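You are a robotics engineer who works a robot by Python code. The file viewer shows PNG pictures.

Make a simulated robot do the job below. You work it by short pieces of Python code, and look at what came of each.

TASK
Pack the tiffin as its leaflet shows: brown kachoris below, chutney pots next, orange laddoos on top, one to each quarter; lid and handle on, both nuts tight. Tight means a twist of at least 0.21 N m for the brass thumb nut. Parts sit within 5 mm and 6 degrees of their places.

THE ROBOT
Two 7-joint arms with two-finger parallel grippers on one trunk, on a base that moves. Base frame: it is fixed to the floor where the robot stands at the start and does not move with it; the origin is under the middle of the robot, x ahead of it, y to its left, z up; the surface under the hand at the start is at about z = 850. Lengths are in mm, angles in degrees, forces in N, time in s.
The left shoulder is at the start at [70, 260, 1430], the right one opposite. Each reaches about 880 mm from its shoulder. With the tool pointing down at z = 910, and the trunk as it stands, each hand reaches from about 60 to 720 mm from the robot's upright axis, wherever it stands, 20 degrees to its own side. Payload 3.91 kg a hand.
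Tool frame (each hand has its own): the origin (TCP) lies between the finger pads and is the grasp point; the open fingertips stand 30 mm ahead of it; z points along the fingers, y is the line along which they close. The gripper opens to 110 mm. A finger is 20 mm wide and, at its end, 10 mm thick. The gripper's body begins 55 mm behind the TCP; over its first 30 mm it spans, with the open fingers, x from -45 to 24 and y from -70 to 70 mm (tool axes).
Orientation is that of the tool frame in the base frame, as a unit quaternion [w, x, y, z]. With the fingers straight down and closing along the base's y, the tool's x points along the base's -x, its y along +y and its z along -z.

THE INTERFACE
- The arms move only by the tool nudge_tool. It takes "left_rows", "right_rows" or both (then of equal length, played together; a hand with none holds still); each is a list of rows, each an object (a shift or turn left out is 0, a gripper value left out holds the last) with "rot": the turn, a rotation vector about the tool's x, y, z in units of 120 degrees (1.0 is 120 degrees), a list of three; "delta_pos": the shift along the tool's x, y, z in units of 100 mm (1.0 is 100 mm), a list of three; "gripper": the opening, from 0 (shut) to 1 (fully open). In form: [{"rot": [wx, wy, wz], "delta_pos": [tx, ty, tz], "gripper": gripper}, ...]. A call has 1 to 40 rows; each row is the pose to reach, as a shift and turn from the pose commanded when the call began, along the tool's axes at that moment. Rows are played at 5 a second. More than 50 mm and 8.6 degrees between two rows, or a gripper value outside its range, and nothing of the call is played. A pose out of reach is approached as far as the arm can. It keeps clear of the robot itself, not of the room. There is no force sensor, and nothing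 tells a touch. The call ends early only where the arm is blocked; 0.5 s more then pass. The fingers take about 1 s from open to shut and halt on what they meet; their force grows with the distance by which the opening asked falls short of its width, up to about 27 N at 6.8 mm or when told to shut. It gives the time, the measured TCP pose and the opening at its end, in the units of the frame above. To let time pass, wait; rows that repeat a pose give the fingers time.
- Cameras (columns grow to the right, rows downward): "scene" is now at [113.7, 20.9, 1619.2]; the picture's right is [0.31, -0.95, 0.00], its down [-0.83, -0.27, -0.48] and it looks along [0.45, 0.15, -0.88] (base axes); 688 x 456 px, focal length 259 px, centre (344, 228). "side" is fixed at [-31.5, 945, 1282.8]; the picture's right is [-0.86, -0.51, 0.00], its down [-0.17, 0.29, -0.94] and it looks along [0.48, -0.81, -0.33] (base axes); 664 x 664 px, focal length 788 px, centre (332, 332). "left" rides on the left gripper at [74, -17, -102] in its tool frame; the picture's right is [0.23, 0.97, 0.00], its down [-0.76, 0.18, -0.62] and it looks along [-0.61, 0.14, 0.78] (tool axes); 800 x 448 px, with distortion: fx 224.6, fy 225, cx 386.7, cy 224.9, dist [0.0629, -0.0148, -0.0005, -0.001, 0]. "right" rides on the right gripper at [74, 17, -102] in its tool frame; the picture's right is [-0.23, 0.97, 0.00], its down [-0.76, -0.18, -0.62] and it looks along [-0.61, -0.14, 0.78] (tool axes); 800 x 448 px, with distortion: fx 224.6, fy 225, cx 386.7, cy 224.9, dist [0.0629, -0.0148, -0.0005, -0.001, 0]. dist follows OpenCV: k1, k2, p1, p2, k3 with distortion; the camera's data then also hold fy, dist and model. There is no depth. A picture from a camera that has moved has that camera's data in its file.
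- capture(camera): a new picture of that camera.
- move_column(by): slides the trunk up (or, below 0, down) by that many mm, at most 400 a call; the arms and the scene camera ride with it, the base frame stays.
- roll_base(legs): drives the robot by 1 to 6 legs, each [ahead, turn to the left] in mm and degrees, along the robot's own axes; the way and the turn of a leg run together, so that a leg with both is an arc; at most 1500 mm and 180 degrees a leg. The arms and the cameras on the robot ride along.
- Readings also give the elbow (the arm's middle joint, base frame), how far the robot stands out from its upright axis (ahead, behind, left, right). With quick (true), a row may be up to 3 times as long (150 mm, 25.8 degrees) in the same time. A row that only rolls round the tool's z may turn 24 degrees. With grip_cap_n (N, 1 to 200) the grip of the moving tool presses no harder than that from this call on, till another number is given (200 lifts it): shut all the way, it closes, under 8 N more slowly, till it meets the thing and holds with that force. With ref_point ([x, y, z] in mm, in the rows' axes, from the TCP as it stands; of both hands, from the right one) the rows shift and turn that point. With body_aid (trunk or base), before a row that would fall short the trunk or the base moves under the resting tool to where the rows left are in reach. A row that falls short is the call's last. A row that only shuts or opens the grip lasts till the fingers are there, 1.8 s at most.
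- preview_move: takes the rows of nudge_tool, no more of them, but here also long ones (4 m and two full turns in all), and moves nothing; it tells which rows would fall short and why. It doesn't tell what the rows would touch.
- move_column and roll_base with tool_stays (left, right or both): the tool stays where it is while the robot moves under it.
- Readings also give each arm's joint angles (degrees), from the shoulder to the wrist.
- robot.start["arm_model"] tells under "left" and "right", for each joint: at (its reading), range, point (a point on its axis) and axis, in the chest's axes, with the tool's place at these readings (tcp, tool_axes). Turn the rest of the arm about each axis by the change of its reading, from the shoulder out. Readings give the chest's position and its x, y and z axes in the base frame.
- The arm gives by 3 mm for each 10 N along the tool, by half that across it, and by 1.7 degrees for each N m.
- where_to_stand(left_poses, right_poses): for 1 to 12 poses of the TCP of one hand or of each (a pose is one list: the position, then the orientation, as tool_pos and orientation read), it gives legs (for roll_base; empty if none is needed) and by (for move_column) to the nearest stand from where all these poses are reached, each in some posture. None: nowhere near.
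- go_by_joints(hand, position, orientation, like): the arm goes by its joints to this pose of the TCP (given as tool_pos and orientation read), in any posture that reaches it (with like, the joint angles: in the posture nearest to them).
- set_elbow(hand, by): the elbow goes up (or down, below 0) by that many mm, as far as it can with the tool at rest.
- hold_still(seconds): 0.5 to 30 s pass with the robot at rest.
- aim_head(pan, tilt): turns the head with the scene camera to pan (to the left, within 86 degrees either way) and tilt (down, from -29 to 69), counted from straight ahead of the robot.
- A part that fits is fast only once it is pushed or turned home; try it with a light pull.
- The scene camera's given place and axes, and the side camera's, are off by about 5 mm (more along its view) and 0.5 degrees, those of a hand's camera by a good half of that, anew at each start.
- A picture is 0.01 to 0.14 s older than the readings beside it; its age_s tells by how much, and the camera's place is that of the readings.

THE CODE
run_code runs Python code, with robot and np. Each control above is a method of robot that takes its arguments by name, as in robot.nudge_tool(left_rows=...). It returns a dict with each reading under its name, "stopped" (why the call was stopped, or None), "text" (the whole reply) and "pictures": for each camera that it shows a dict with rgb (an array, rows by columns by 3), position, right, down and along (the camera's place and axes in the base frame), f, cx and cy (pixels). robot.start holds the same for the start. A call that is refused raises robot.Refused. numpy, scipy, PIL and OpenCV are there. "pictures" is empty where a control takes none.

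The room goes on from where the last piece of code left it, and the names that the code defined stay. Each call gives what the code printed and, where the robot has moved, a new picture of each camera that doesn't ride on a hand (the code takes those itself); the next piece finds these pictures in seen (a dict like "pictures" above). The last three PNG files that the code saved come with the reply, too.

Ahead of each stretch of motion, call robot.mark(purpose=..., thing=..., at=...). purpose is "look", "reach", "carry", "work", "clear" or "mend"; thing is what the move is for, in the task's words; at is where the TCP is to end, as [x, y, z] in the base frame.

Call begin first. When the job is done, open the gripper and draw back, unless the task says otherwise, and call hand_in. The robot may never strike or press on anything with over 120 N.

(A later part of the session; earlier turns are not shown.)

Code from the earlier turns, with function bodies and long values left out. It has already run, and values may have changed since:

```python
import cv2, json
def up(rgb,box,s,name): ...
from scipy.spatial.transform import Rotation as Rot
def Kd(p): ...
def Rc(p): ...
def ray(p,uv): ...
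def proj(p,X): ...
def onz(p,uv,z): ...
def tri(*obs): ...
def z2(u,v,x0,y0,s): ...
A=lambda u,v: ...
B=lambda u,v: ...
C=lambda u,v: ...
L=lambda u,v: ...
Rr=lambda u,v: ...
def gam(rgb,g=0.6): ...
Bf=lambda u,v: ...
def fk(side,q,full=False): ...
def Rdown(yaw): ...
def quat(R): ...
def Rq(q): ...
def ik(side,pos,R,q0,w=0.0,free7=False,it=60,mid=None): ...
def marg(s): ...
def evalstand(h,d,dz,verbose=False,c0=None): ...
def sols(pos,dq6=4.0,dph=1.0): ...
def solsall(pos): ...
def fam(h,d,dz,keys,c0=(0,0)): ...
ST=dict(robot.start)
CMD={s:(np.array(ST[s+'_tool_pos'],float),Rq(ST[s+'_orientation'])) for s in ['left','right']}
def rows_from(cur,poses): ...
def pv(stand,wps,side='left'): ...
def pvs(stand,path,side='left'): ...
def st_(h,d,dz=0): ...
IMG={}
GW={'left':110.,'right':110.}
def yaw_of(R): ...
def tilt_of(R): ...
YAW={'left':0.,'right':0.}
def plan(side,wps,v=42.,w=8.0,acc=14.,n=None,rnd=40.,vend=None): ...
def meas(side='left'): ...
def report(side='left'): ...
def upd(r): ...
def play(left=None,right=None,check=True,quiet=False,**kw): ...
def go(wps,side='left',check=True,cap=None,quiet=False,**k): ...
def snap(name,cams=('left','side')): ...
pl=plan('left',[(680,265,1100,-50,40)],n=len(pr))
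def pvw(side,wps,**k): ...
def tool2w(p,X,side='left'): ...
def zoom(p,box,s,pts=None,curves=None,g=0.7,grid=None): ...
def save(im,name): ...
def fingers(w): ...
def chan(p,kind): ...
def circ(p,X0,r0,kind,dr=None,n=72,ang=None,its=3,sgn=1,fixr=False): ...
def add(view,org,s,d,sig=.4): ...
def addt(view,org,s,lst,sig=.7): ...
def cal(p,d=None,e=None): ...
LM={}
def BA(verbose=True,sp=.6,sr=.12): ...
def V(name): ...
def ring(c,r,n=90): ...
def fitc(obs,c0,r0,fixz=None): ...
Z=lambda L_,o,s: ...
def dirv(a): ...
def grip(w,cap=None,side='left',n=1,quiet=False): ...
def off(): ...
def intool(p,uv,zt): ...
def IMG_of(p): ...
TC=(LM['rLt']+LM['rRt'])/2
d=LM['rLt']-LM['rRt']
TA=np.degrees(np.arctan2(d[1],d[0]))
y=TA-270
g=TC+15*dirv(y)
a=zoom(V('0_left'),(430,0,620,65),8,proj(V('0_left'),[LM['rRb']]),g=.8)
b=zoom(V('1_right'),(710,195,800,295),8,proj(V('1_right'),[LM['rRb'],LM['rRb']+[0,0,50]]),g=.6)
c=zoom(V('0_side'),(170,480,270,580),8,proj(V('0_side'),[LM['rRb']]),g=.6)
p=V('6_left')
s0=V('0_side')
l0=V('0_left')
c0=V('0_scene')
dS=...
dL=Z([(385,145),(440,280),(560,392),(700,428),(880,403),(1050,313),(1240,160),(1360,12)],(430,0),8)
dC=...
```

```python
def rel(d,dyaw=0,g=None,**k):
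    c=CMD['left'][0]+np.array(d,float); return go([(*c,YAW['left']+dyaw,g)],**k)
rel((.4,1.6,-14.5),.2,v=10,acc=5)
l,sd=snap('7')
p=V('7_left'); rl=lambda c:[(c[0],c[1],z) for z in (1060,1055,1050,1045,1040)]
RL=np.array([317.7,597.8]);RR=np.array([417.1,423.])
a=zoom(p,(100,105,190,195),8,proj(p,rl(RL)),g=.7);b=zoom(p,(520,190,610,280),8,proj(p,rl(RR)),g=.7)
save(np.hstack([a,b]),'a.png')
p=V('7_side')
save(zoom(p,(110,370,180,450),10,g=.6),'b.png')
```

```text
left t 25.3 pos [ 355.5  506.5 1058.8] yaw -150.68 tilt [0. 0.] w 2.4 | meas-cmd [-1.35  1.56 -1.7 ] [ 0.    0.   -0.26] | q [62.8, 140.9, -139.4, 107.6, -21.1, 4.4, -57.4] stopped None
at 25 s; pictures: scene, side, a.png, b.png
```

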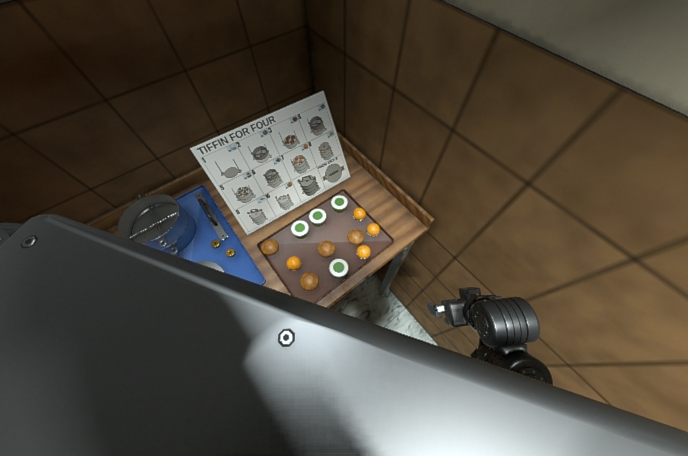

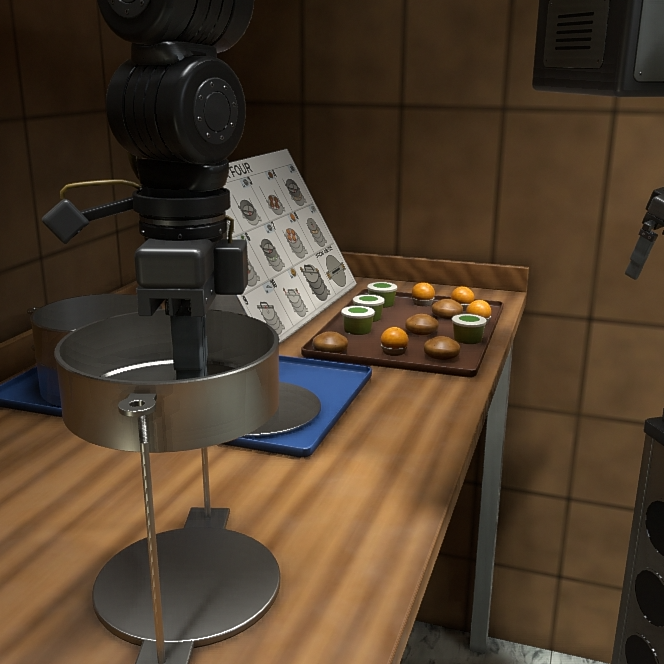

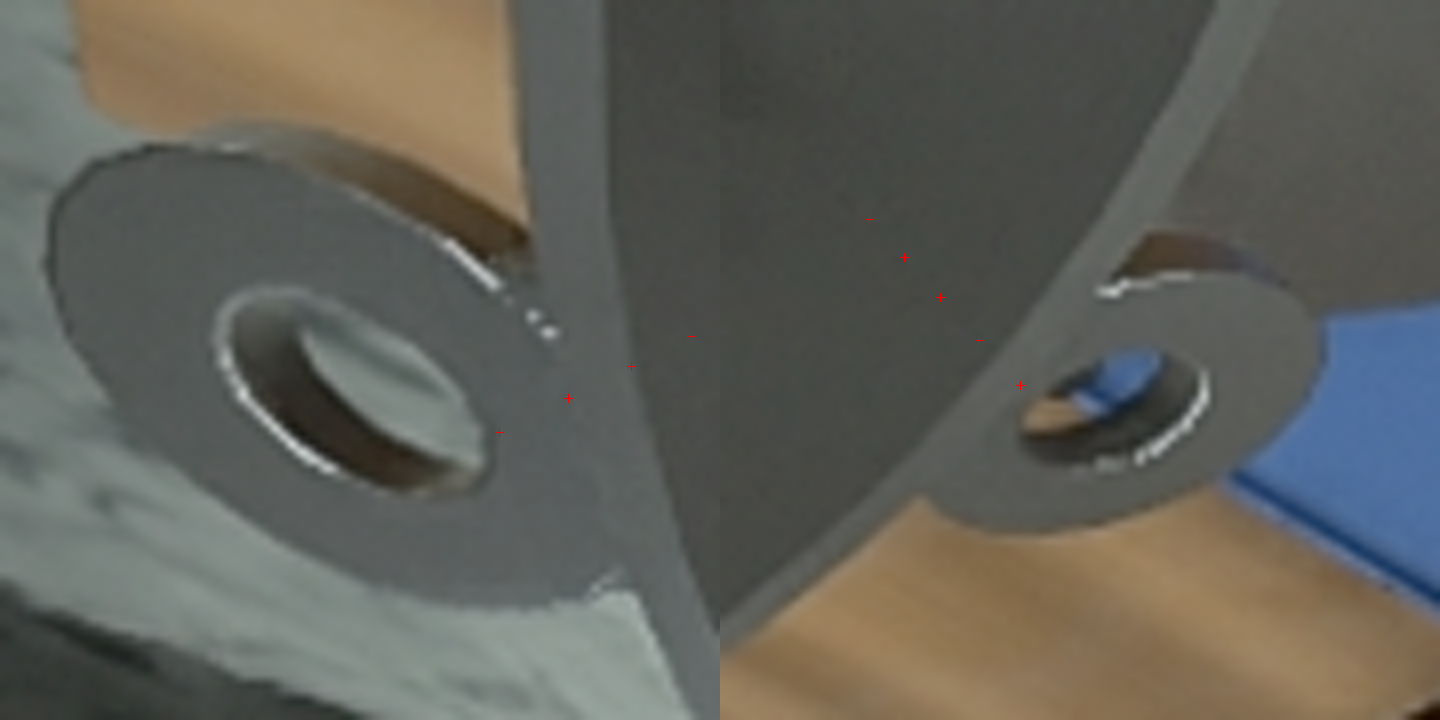

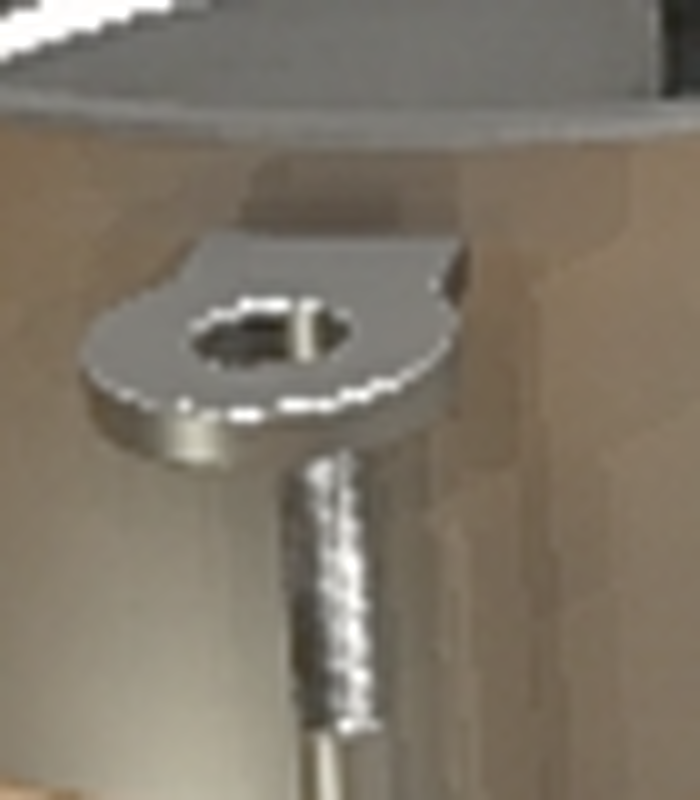

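```python
c=CMD['left'][0]+[-1.5,-1.6,0]
go([(c[0],c[1],c[2]-.5,YAW['left']),(c[0],c[1],c[2]-14,YAW['left'])],v=5,acc=3,rnd=1)
l,sd=snap('8')
p=V('8_left')
a=zoom(p,(100,105,190,195),8,proj(p,rl(RL)),g=.7);b=zoom(p,(520,190,610,280),8,proj(p,rl(RR)),g=.7)
save(np.hstack([a,b]),'a.png')
p=V('8_side')
save(zoom(p,(110,380,180,460),10,g=.6),'b.png')
```

```text
left t 26.6 pos [ 353.3  502.6 1045.8] yaw -150.68 tilt [ 0.03 -0.11] w 2.4 | meas-cmd [-2.05 -0.74 -0.7 ] [ 0.03 -0.11 -0.26] | q [65.1, 140.2, -141.4, 106.8, -20.7, 3.2, -57.7] stopped None
at 27 s; pictures: scene, side, a.png, b.png
```

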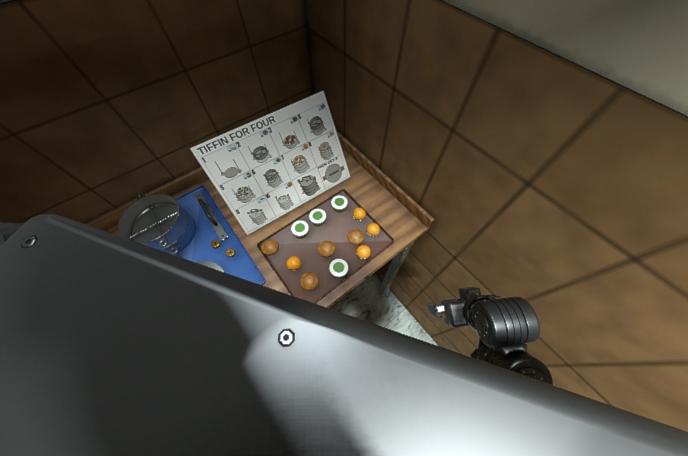

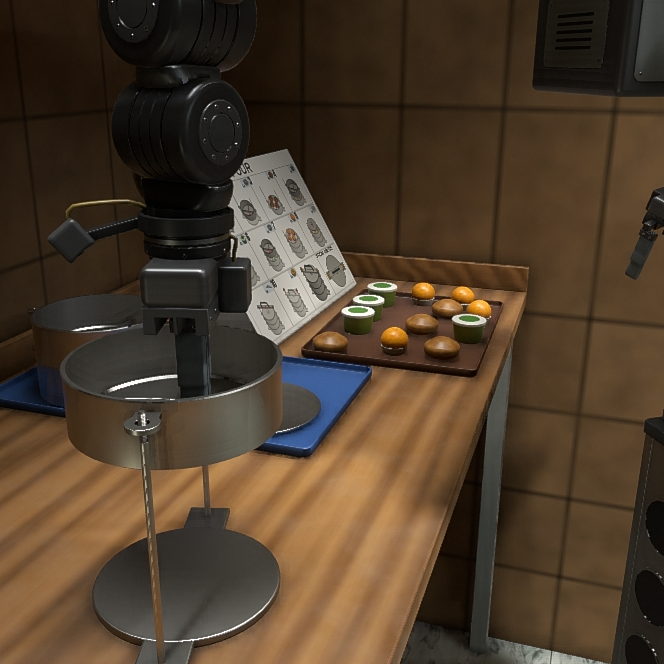

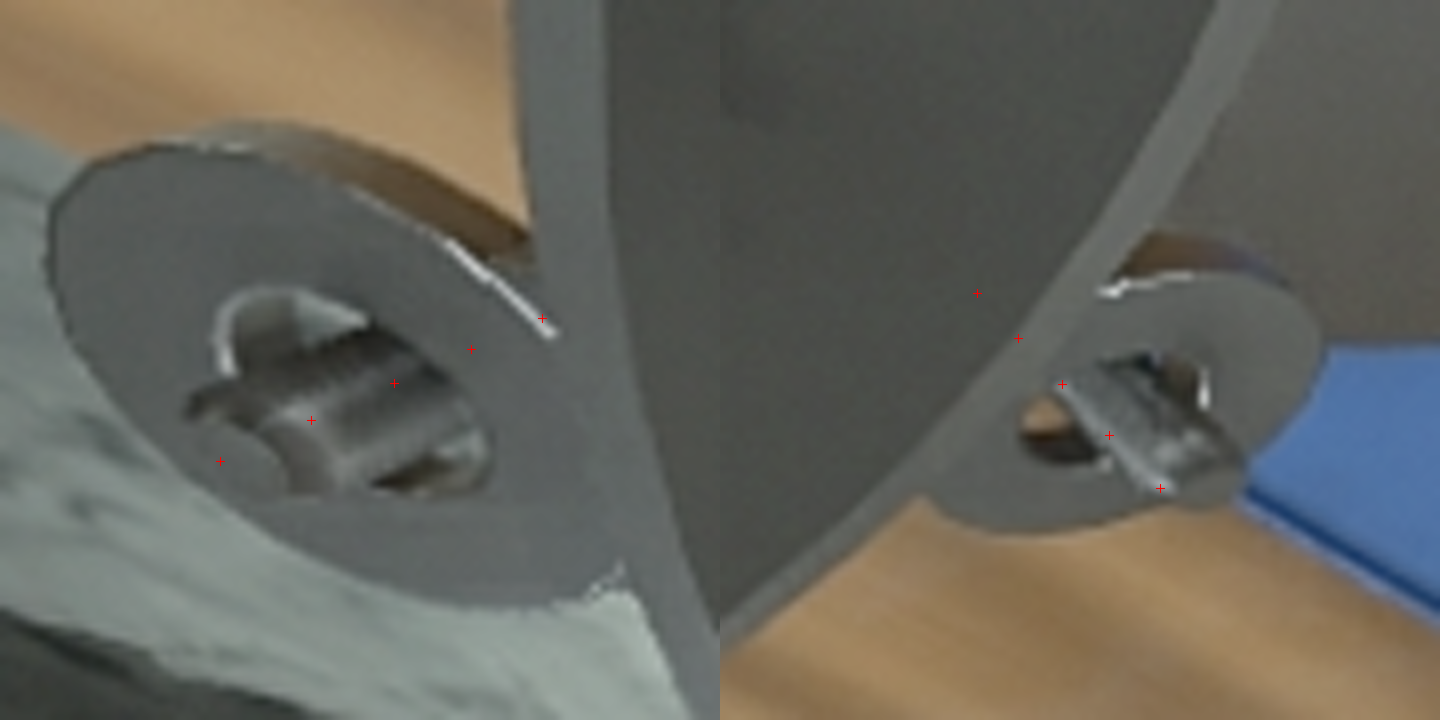

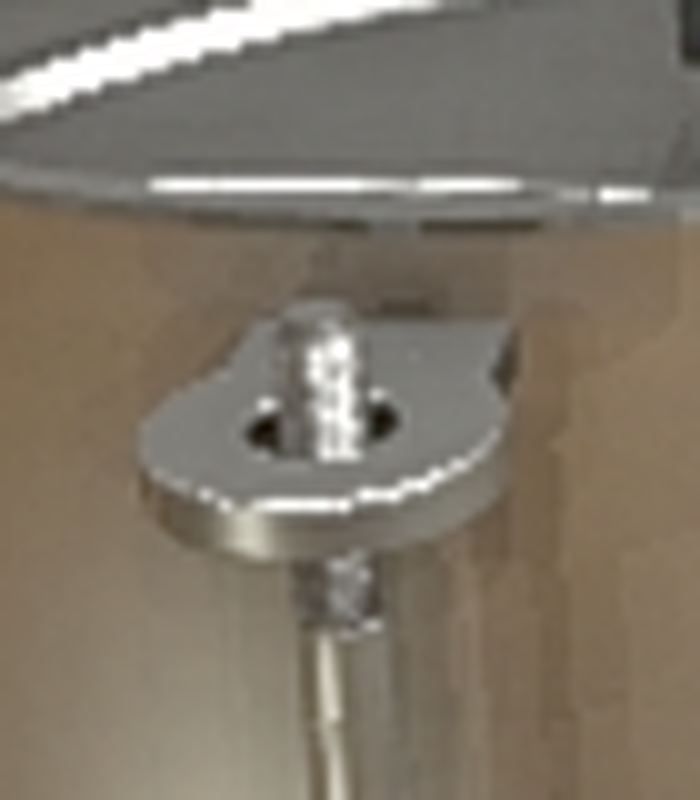

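```python
p=V('8_left')
add('8_left',(100,105),8,{'rLt':(230,457)},1.)
add('8_left',(520,190),8,{'rRt':(1203-720,482)},1.)
c=CMD['left'][0]
go([(c[0],c[1],891.5,YAW['left'])],v=22,acc=6,vend=2.5)
l,sd=snap('9')
p=V('9_left')
save(zoom(p,(60,60,700,330),2,g=.7),'a.png')
p=V('9_side')
save(zoom(p,(70,440,310,664),5,g=.6),'b.png')
```

```text
Traceback (most recent call last):
  File "code37", line 6, in <module>
    go([(c[0],c[1],891.5,YAW['left'])],v=22,acc=6,vend=2.5)
    ~~^^^^^^^^^^^^^^^^^^^^^^^^^^^^^^^^^^^^^^^^^^^^^^^^^^^^^
  File "code15", line 62, in go
    return play(**{side:plan(side,wps,**k)},check=check,quiet=quiet,**kw)
  File "code15", line 49, in play
    if 'every row is in reach' not in t: raise RuntimeError('preview: '+t)
                                         ^^^^^^^^^^^^^^^^^^^^^^^^^^^^^^^^^
RuntimeError: preview: left hand would fall short: row 12, 13, 14 (row 12: joint 2, 3 at its end (1 is at the shoulder); short by 7.0 mm and 0.0 degrees; another posture of the arm reaches the last pose; with body_aid the robot looks for a place from which the rows are in reach)
at 27 s; pictures: scene, side
```

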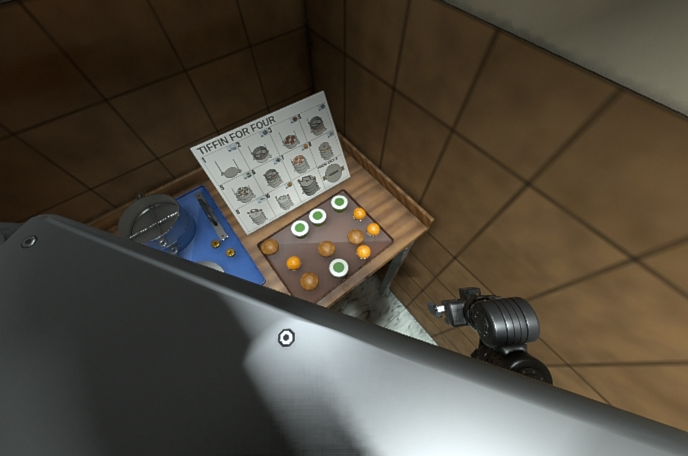

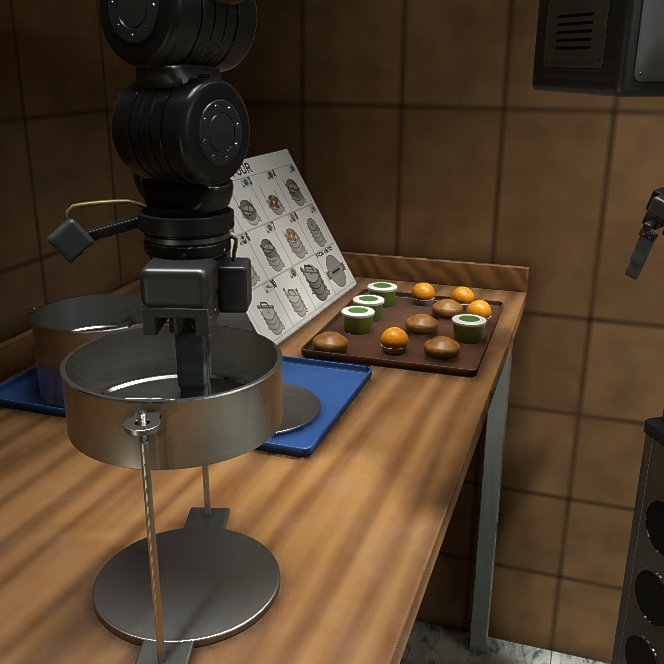

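```python
def chest(): return np.array(ST['chest position'],float),np.array(ST['chest axes'],float).T
def family(X,dz=0,step=15):
    c,Rch=chest(); c=c+[0,0,dz]
    s=solsall(Rch.T@(np.array(X,float)-c)); m=marg(s); s=s[(m>-3)]; m=m[m>-3]
    for lo in range(-70,170,step):
      for b in (0,1):
        j=np.where((s[:,0]>=lo)&(s[:,0]<lo+step)&(s[:,2]<0)&((s[:,1]>90)==b))[0]
        if len(j):
            i=j[m[j].argmax()]; e=c+Rch@fk('left',s[i],True)[2][3]; print('   ',round(m[i]),s[i].round(),'elbow',e.round())
print(ST['left_elbow'],ST['chest position'])
family((354,503,1046)); print(); family((354,503,891)); print(); family((354,503,891),-60)
```

```text
[267.6, 460.6, 1527.7] [47.1, -44.0, 1431.9]
    9 [-57.  91. -96. 104.  64.  -6. -78.] elbow [ 525.  382. 1420.]
    2 [  65.  137. -145.  107.  -16.    2.  -51.] elbow [ 290.  463. 1521.]
    6 [  68.  141. -140.  107.  -24.    2.  -48.] elbow [ 260.  463. 1517.]

    9 [-57.  75. -67.  85.  34.  -4. -80.] elbow [ 456.  420. 1352.]
    23 [-43.  76. -87.  84.  40.  -6. -84.] elbow [ 470.  408. 1340.]
    37 [ -29.   73. -107.   83.   46.  -10.  -87.] elbow [ 470.  399. 1313.]
    32 [ -23.   74. -115.   83.   47.  -10.  -89.] elbow [ 481.  393. 1315.]
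    11 [ -10.   71. -136.   81.   54.  -14.  -94.] elbow [ 490.  377. 1293.]
    -1 [ 102.  148. -147.   84.  -39.   -6.  -29.] elbow [ 215.  456. 1339.]

    0 [-66.  82. -68.  94.  44.  -6. -80.] elbow [ 487.  408. 1328.]
    23 [-43.  82. -95.  93.  49.  -8. -82.] elbow [ 493.  401. 1312.]
    32 [ -31.   80. -111.   92.   52.  -10.  -83.] elbow [ 494.  397. 1297.]
    23 [ -19.   81. -124.   92.   54.  -10.  -85.] elbow [ 504.  389. 1297.]
    7 [  -8.   79. -140.   92.   58.  -12.  -87.] elbow [ 509.  382. 1283.]
    2 [  90.  145. -145.   94.  -35.   -4.  -38.] elbow [ 228.  469. 1344.]
at 27 s; pictures: none, as the robot has not moved
```

```python
fo={'k1':{'1_side':(330,341.5),'0_right':(452,33),'1_left':(175.5,169),'2_scene':(269.5,247),'1_right':(437,240)},
'k2':{'1_side':(441.6,347),'1_right':(433.5,171.5),'2_scene':(309,281),'1_scene':(420.5,282)},
'k3':{'1_side':(421.7,323.7),'1_right':(352.5,201),'2_scene':(326,248.5),'1_left':(68,184),'1_scene':(453.5,268.5)},
'k4':{'1_side':(447,308.4),'1_right':(270,189),'2_scene':(356.5,236.5),'1_left':(48,214),'1_scene':(488,279.5)},
'l1':{'1_side':(394.2,338),'1_right':(429.5,214),'2_scene':(293.5,263),'1_left':(85,143),'1_scene':(418,258)},
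'l2':{'1_side':(423,291.2),'1_right':(244,218),'2_scene':(359,214),'0_right':(170,94.5),'1_left':(82,250.5)},
'l3':{'1_side':(462.4,295),'1_right':(210,184),'2_scene':(373.5,229.5),'1_scene':(513,287)},
'l4':{'1_side':(478.4,309),'1_right':(258.5,157),'2_scene':(363.5,252)}}
F={}
for k,d in fo.items():
    X,e=tri(*[(V(v),uv) for v,uv in d.items()]); F[k]=X; print(k,X,e)
for k in ('p1','p2','p3','p4'): F[k]=LM[k].copy(); print(k,F[k])
TC=np.array([367.3,510.2,854.]);TA=119.5
Q={i:TC+47*dirv(TA+a) for i,a in enumerate((45,135,225,315))}; print(Q)
def pv2(stand,wps):
    x,y,h,dz=stand; Rb=Rot.from_euler('z',h,degrees=True).as_matrix(); c,Rch=chest(); c=c*[1,1,0]; h0=np.degrees(np.arctan2(Rch[1,0],Rch[0,0])); R0=Rot.from_euler('z',h0,degrees=True).as_matrix()
    poses=[]
    for w in wps:
        R=Rdown(w[3]) if len(w)<5 else Rot.from_rotvec([*w[4],0],degrees=True).as_matrix()@Rdown(w[3])
        poses.append((c+R0@Rb.T@(np.array(w[:3],float)-[x,y,dz]),R0@Rb.T@R))
    try: t=robot.preview_move(left_rows=rows_from(CMD['left'],poses))['text']
    except robot.Refused as e: return 'REF '+str(e)[:80]
    return 'ok' if 'every row' in t else t[28:].replace(' (1 is at the shoulder)','').split('; another')[0].split('; the last')[0].split('; with body')[0]
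def cyc(f,zf,q,zq,yf=-110,yq=-150):
    return [(q[0],q[1],1095,yq),(520,330,1080,-130),(560,0,980,yf),(f[0],f[1],950,yf),(f[0],f[1],zf,yf),(f[0],f[1],950,yf),(560,0,980,yf),(520,330,1080,-130),(q[0],q[1],1095,yq),(q[0],q[1],zq,yq),(q[0],q[1],1095,yq)]
for h in (-32,-36,-40,-44):
  for dz in (0,-50):
    st=(47,-44,h,dz)
    print(h,dz,'| k4',pv2(st,cyc(F['k4'],888,Q[0],890)),'| p3',pv2(st,cyc(F['p3'],890,Q[0],945)),'| l2',pv2(st,cyc(F['l2'],890,Q[0],1000)),'| l3',pv2(st,cyc(F['l3'],890,Q[3],1000)))
```

```text
k1 [556.58 -42.88 866.92] [1.3  0.58 0.96 0.66 1.19]
k2 [ 400.26 -115.14  866.07] [0.37 2.08 0.92 2.66]
k3 [ 474.69 -202.39  866.56] [0.44 1.14 0.7  0.66 1.48]
k4 [ 473.07 -306.17  865.49] [0.29 1.24 2.84 0.11 1.39]
l1 [470.54 -93.03 874.24] [0.53 1.37 1.17 0.94 1.34]
l2 [ 539.84 -350.7   874.78] [1.67 0.22 1.31 0.9  1.04]
l3 [ 468.45 -367.5   875.17] [1.21 2.12 2.65 3.22]
l4 [ 411.15 -300.46  875.15] [1.84 0.24 1.65]
p1 [ 569.34 -152.08  888.63]
p2 [ 586.6  -220.91  888.4 ]
p3 [ 604.95 -308.02  888.56]
p4 [ 394.57 -207.31  888.51]
{0: array([322.01, 522.76, 854.  ]), 1: array([354.74, 464.91, 854.  ]), 2: array([412.59, 497.64, 854.  ]), 3: array([379.86, 555.49, 854.  ])}
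-32 0 | k4 ok | p3 ok | l2 row 5 (row 5: the arm would meet the robot's body; short by 16.0 mm and 0.0 degrees | l3 row 5 (row 5: the arm would meet the robot's body; short by 13.0 mm and 0.0 degrees
-32 -50 | k4 ok | p3 ok | l2 ok | l3 ok
-36 0 | k4 ok | p3 ok | l2 ok | l3 ok
-36 -50 | k4 ok | p3 ok | l2 ok | l3 ok
-40 0 | k4 ok | p3 ok | l2 ok | l3 ok
-40 -50 | k4 ok | p3 ok | l2 ok | l3 ok
-44 0 | k4 row 10, 11 (row 10: joint 2, 3 at its end; short by 71.0 mm and 0.0 degrees | p3 row 10 (row 10: joint 2, 3 at its end; short by 17.0 mm and 0.0 degrees | l2 ok | l3 ok
-44 -50 | k4 row 10 (row 10: joint 2, 3 at its end; short by 21.0 mm and 0.0 degrees | p3 ok | l2 ok | l3 ok
at 27 s; pictures: scene, side
```

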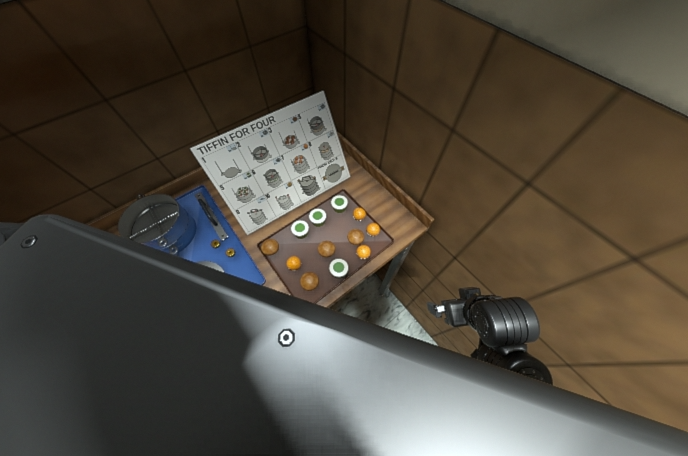

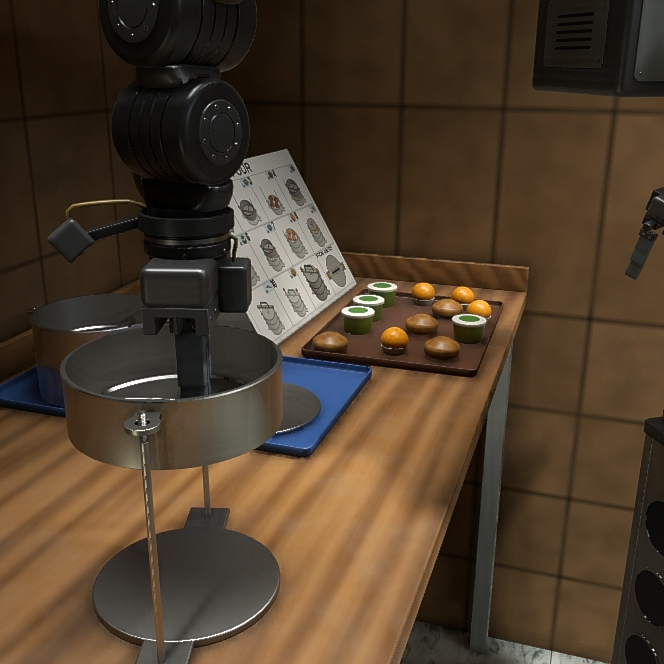

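```python
print(pv2((47,-44,-44.2,-35),[(354,503,1011,-150.5),(354,503,888,-150.5)]))
print(pv2((47,-44,-36,-35),[(354,503,1120,-150.5),(600,350,1100,-110),(755,222,1000,-78),(755,222,890,-78),(755,222,1050,-78),(600,350,1100,-110),(367,510,1160,-150),(317,598,1110,-150),(317,598,1060,-30),(317,598,1060,-270),(417,423,1110,-150),(417,423,1060,-30),(417,423,1060,-270)]))
z0=meas()[0].copy()
r=robot.move_column(by=-35); upd(r); 
CMD['left']=(CMD['left'][0]+[0,0,-35],CMD['left'][1]); report(); print(ST['chest position'])
c=CMD['left'][0]
go([(c[0],c[1],892,YAW['left'])],v=22,acc=6,vend=2.5)
l,sd=snap('9')
p=V('9_left')
save(zoom(p,(60,60,700,330),2,g=.7),'a.png')
p=V('9_side')
save(zoom(p,(70,440,310,664),5,g=.6),'b.png')
```

```text
ok
ok
left t 27.8 pos [ 354.4  503.8 1009.1] yaw -150.68 tilt [ 0.03 -0.11] w 2.4 | meas-cmd [-0.95  0.46 -2.4 ] [ 0.03 -0.11 -0.26] | q [65.4, 140.3, -141.4, 106.8, -21.0, 3.1, -57.8] stopped None
[45.9, -45.0, 1398.9]
left t 30.4 pos [354.3 503.3 895.1] yaw -150.82 tilt [ 0.03 -0.11] w 2.4 | meas-cmd [-1.05 -0.04  3.1 ] [ 0.03 -0.11 -0.4 ] | q [93.2, 145.1, -146.3, 91.2, -35.6, -3.7, -70.9] stopped None
at 30 s; pictures: scene, side, a.png, b.png
```

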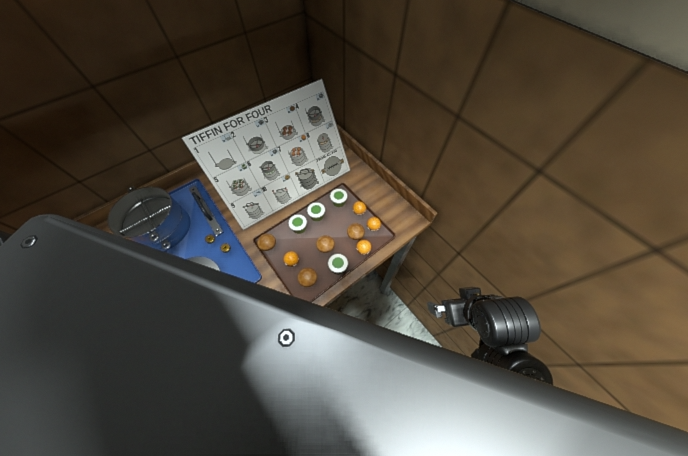

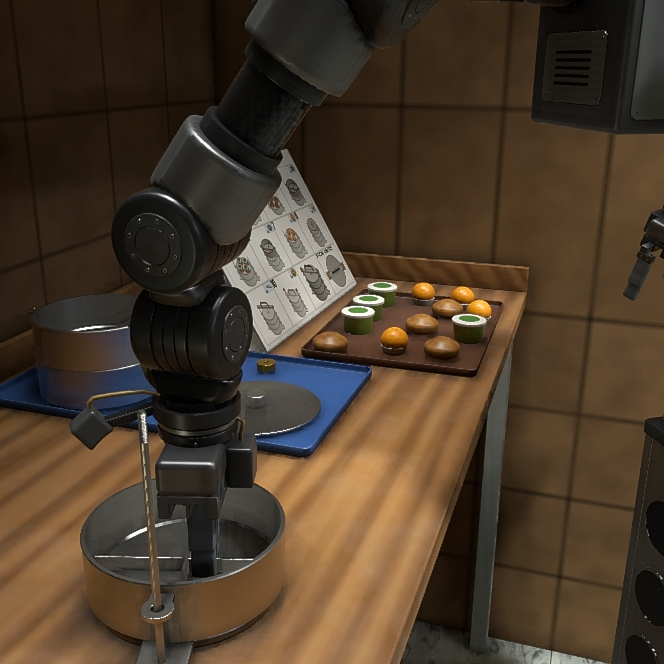

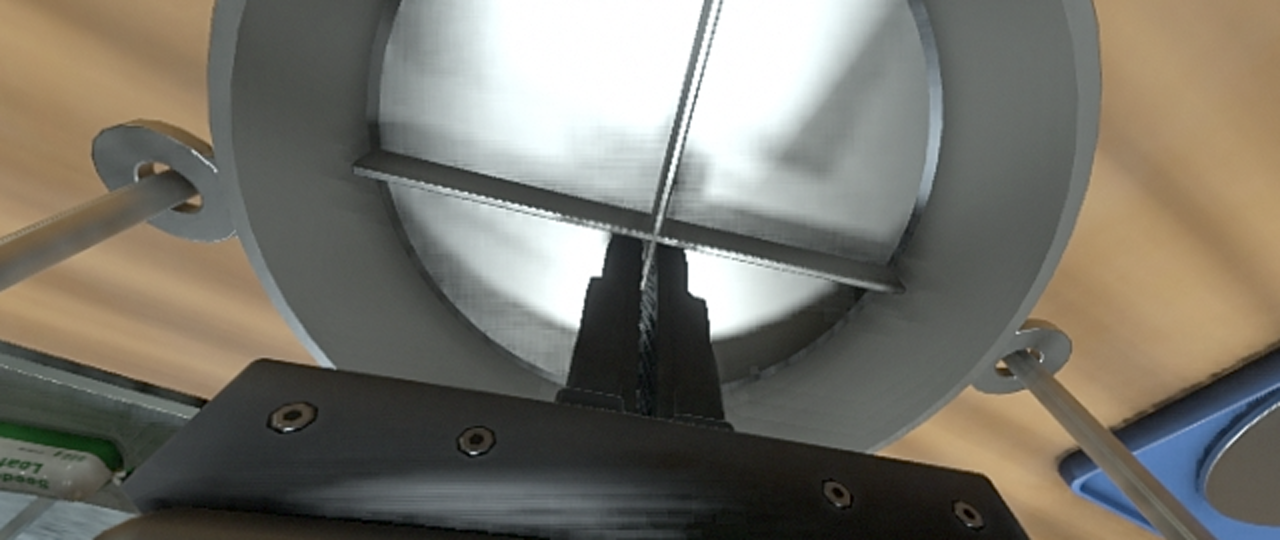

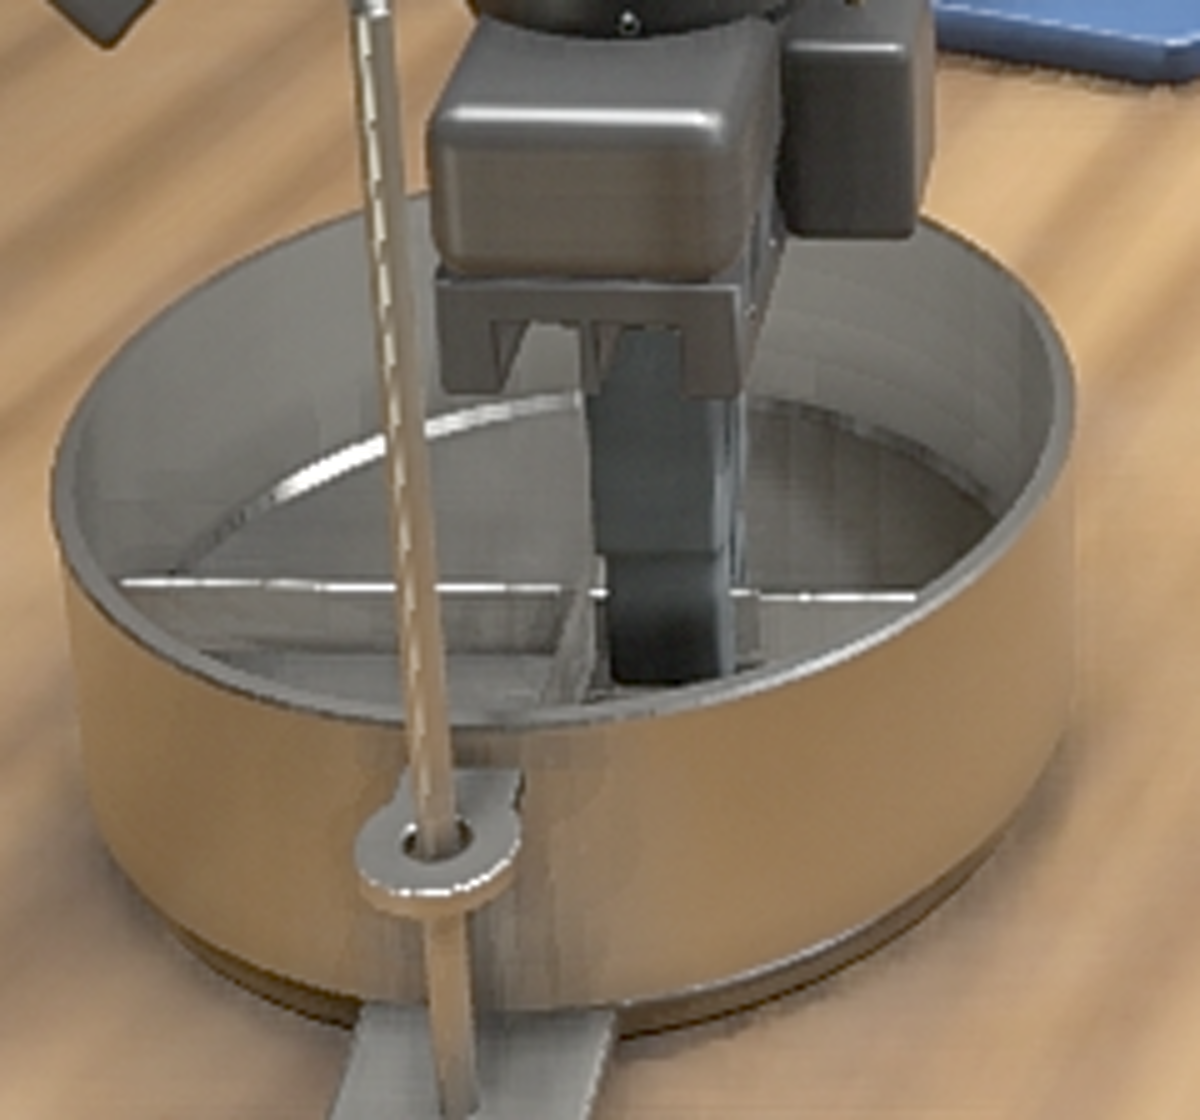

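```python
p=V('9_side')
rim9=Z([(52,490),(100,600),(200,675),(350,722),(550,728),(750,695),(900,625),(1040,500),(1075,400),(1030,290),(930,215),(400,200),(250,255),(120,350)],(70,440),5)
for z in (905,907,909,911): print(z,fitc([(p,rim9)],(367,510,z),84,fixz=z))
E=z2(437,840,70,440,5)
for z in (898,900,902,904): print(z,onz(p,E,z))
print(tool2w(p,[(13.15,-98.7,-6.8)]),proj(p,tool2w(p,[(13.15,-98.7,-6.8)])),E)
a=zoom(V('0_side'),(120,610,260,664),8,g=.6);b=zoom(p,(120,610,260,664),8,g=.6)
save(np.vstack([a,b]),'a.png')
```

```text
905 (array([ 372.64,  504.47, -199.93,   86.53]), np.float64(1.4112084403831489))
907 (array([370.46, 506.8 , 907.  ,  86.07]), np.float64(1.4037189972993644))
909 (array([368.27, 509.12, 909.  ,  85.61]), np.float64(1.3962572684829269))
911 (array([366.09, 511.45, 911.  ,  85.15]), np.float64(1.3887855871467139))
898 [321.79 594.26 898.  ]
900 [319.91 596.08 900.  ]
902 [318.03 597.89 902.  ]
904 [316.16 599.71 904.  ]
[[317.64 595.88 901.88]] [[159.31 606.38]] (157.0, 607.6)
at 30 s; pictures: a.png
```

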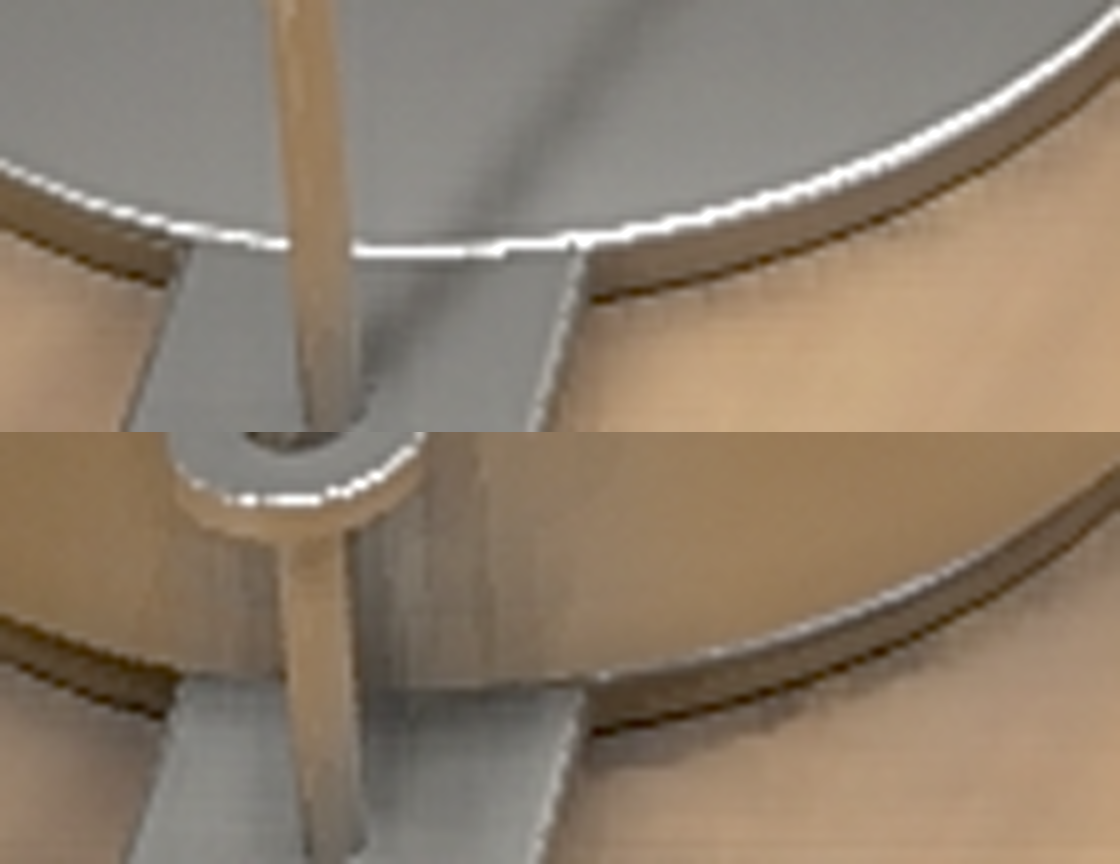

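```python
rel((0,0,-3),v=2,acc=2)
l,sd=snap('10')
def shift(a,b,box):
    x0,y0,x1,y1=box; A_=cv2.cvtColor(a['rgb'],cv2.COLOR_RGB2GRAY).astype(np.float32);B_=cv2.cvtColor(b['rgb'],cv2.COLOR_RGB2GRAY).astype(np.float32)
    m=12; Bp=cv2.copyMakeBorder(B_,m,m,m,m,cv2.BORDER_REPLICATE)
    s=4; T_=cv2.resize(A_[y0:y1,x0:x1],None,fx=s,fy=s,interpolation=cv2.INTER_CUBIC); S_=cv2.resize(Bp[y0:y1+2*m,x0:x1+2*m],None,fx=s,fy=s,interpolation=cv2.INTER_CUBIC)
    r=cv2.matchTemplate(S_,T_,cv2.TM_CCOEFF_NORMED); _,mx,_,loc=cv2.minMaxLoc(r); return np.array(loc)/s-m,round(mx,3)
print('tin',shift(IMG['9_side'],IMG['10_side'],(175,570,250,595)),'hand',shift(IMG['9_side'],IMG['10_side'],(160,455,255,515)))
b=zoom(V('10_side'),(120,610,260,664),8,g=.6);save(b,'a.png')
```

```text
left t 31.2 pos [354.1 503.3 894.7] yaw -150.82 tilt [ 0.31 -0.27] w 2.5 | meas-cmd [-1.25 -0.04  5.7 ] [ 0.31 -0.27 -0.4 ] | q [94.3, 145.8, -145.7, 90.7, -36.5, -4.2, -71.9] stopped None
tin (array([0., 0.]), 0.995) hand (array([0.75, 0.25]), 0.989)
at 31 s; pictures: scene, side, a.png
```

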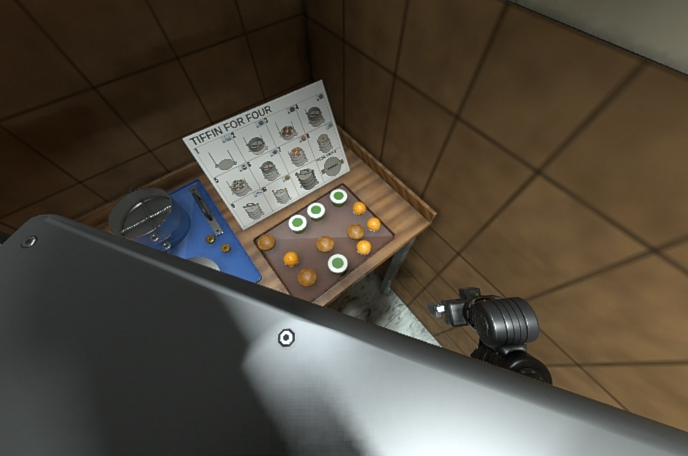

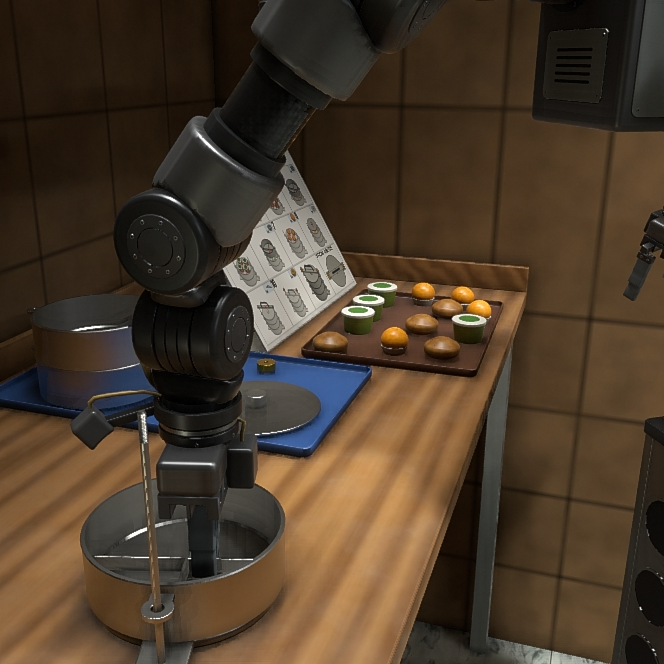

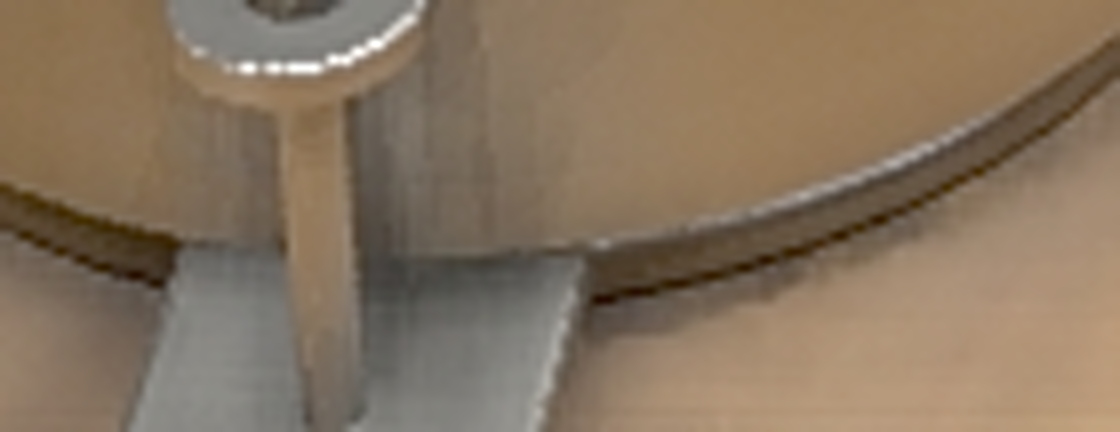

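```python
RODS=[np.array([317.4,597.7]),np.array([417.1,423.])]; RTOP=1061
BOX={'rail':((-24,24),(-60,60),(-105,-55)),'motor':((-46,-20),(-35,35),(-110,-60)),'flange':((-42,42),(-42,42),(-145,-100)),'cam':((30,98),(-38,5),(-135,-80)),'wrist':((-52,52),(-52,52),(-300,-140))}
def clear(poses,item=None,dense=5):
    best=(1e9,None); rp=np.vstack([np.c_[np.tile(r,(42,1)),np.linspace(856,RTOP,42)] for r in RODS])
    pp=[(CMD['left'][0],CMD['left'][1],GW['left'])]+[q[:3] for q in poses]
    for i in range(len(pp)-1):
      for t in np.linspace(0,1,dense,endpoint=False)+1/dense:
        p=pp[i][0]*(1-t)+pp[i+1][0]*t; R=pp[i][1]@Rot.from_rotvec(t*Rot.from_matrix(pp[i][1].T@pp[i+1][1]).as_rotvec()).as_matrix(); w=max(pp[i][2],item or 0)
        X=(rp-p)@R; B_=dict(BOX); B_['fing']=((-11,11),(-w/2-15,w/2+15),(-55,30))
        for k,b in B_.items():
            b=np.array(b); d=np.linalg.norm(np.maximum(0,np.maximum(b[:,0]-X,X-b[:,1])),axis=1).min()-3
            if k=='wrist': d=np.min(np.hypot(np.maximum(0,np.hypot(X[:,0],X[:,1])-62),np.maximum(0,X[:,2]+140)))-3
            if d<best[0]: best=(round(d,1),k,i)
        if item:
            d=np.min(np.hypot(np.maximum(0,np.hypot(X[:,0],X[:,1])-item/2),np.maximum(0,X[:,2]-42)))-3
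            if d<best[0]: best=(round(d,1),'item',i)
    return best
robot.mark(purpose='clear',thing='first tin',at=[560,480,1000])
c=CMD['left'][0].copy(); R=CMD['left'][1]; y=YAW['left']
play(left=[(c+[0,0,4],R,0,y),(c+[0,0,5.5],R,18,y),(c+[0,0,6],R,22,y)],quiet=True)
pl=plan('left',[(c[0],c[1],985,y),(470,555,1000,y+5),(560,480,1000,-135,50)],rnd=[45,60])
print(clear(pl)); play(left=pl)
robot.mark(purpose='reach',thing='first kachori (stand eased for the tiffin)',at=[557,-43,888])
r=robot.roll_base(legs=[[0,8]],tool_stays='left'); upd(r); report(); print(ST['robot x, y, heading'],ST['chest position'],ST['right_tool_pos'])
l,sd=snap('11')
save(zoom(V('11_left'),(0,0,800,448),2,g=.7),'a.png')
```

```text
STOPPED time_s: 32.1
left_tool_pos: [355.1, 502.4, 895.4]
left_orientation: [0.001, 0.968, 0.252, 0.0]
left_gripper_width: 7.0
left_joint angles: [94.1, 145.8, -145.6, 90.9, -36.6, -3.9, -71.6]
left_elbow: [219.6, 465.0, 1350.9]
right_tool_pos: [150.8, -407.5, 955.1]
right_orientation: [0.159, 0.163, 0.971, -0.072]
right_gripper_width: 110.2
right_joint angles: [-15.2, 12.0, -22.0, 133.7, 0.2, -95.6, 0.0]
right_elbow: [-181.9, -279.6, 1028.0]
left joints allow a turn about the tool's z of: [100.0, -240.0]
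trunk travel left (down, up): [-907.0, 33.0]
robot x, y, heading: [46.3, -43.7, -44.0]
stands out: [372.0, 310.0, 709.0, 395.0]
chest position: [46.1, -45.6, 1396.4]
chest axes: [[0.7165, -0.6975, 0.0003], [0.6975, 0.7165, 0.0], [-0.0002, 0.0002, 1.0]]
head pan, tilt: [18.1, 61.4]
stopped in row 3 (left hand): the arm was blocked; the commanded pose is now the measured one
left t 32.1 pos [355.1 502.4 895.4] yaw -150.82 tilt [-0.11 -0.03] w 7.0 | meas-cmd [-0.25 -0.94  0.4 ] [-0.11 -0.03 -0.4 ] | q [94.1, 145.8, -145.6, 90.9, -36.6, -3.9, -71.6] stopped stopped in row 3 (left hand): the arm was blocked; the commanded pose is now the measured one
Traceback (most recent call last):
  File "code43", line 21, in <module>
    play(left=[(c+[0,0,4],R,0,y),(c+[0,0,5.5],R,18,y),(c+[0,0,6],R,22,y)],quiet=True)
    ~~~~^^^^^^^^^^^^^^^^^^^^^^^^^^^^^^^^^^^^^^^^^^^^^^^^^^^^^^^^^^^^^^^^^^^^^^^^^^^^^
  File "code15", line 56, in play
    raise RuntimeError('stopped')
RuntimeError: stopped
at 32 s; pictures: scene, side
```

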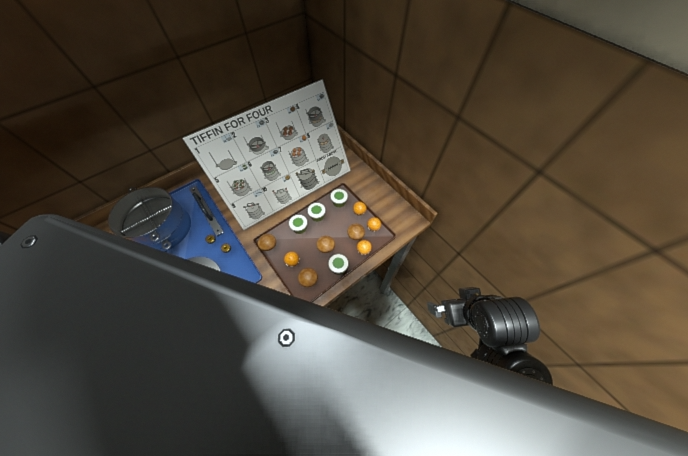

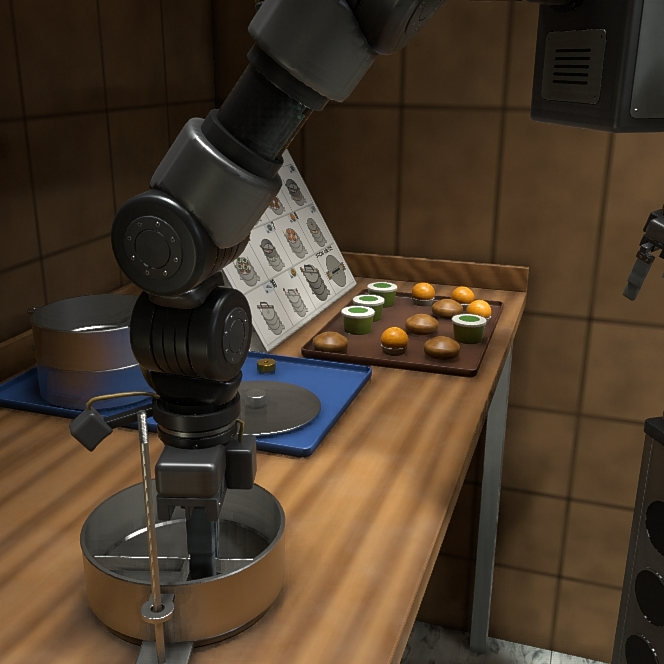

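```python
def resync(side='left',level=False):
    p,R=meas(side); y=yaw_of(R); YAW[side]=YAW[side]+((y-YAW[side]+180)%360-180); CMD[side]=(p,R); GW[side]=ST[side+'_gripper_width']
resync(); y=YAW['left']; GW['left']=22; c=CMD['left'][0]
pl=plan('left',[(c[0],c[1],985,y),(470,555,1000,y+5),(560,480,1000,-135,50)],rnd=[45,60],acc=10)
print(clear(pl)); play(left=pl)
robot.mark(purpose='reach',thing='first kachori (stand eased for the tiffin)',at=[557,-43,888])
r=robot.roll_base(legs=[[0,8]],tool_stays='left'); upd(r); report(); print(ST['robot x, y, heading'],ST['chest position'],ST['right_tool_pos'])
l,sd=snap('11')
save(zoom(V('11_left'),(0,0,800,448),2,g=.7),'a.png')
```

```text
(np.float64(32.8), 'rail', 4)
left t 36.2 pos [ 558.3  481.5 1001.2] yaw -134.82 tilt [ 0.04 -0.11] w 50.0 | meas-cmd [-1.7  1.5  1.2] [ 0.04 -0.11  0.18] | q [79.4, 123.5, -121.7, 89.4, -49.5, 6.1, -34.1] stopped None
left t 38.6 pos [ 559.9  479.4 1001.8] yaw -134.97 tilt [ 0.15 -0.06] w 50.0 | meas-cmd [-0.1 -0.6  1.8] [ 0.15 -0.06  0.03] | q [79.0, 113.2, -116.7, 91.7, -53.1, 3.1, -30.1] stopped None
[44.8, -44.5, -36.5] [46.6, -44.3, 1396.6] [199.7, -390.2, 953.3]
at 39 s; pictures: scene, side, a.png
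```

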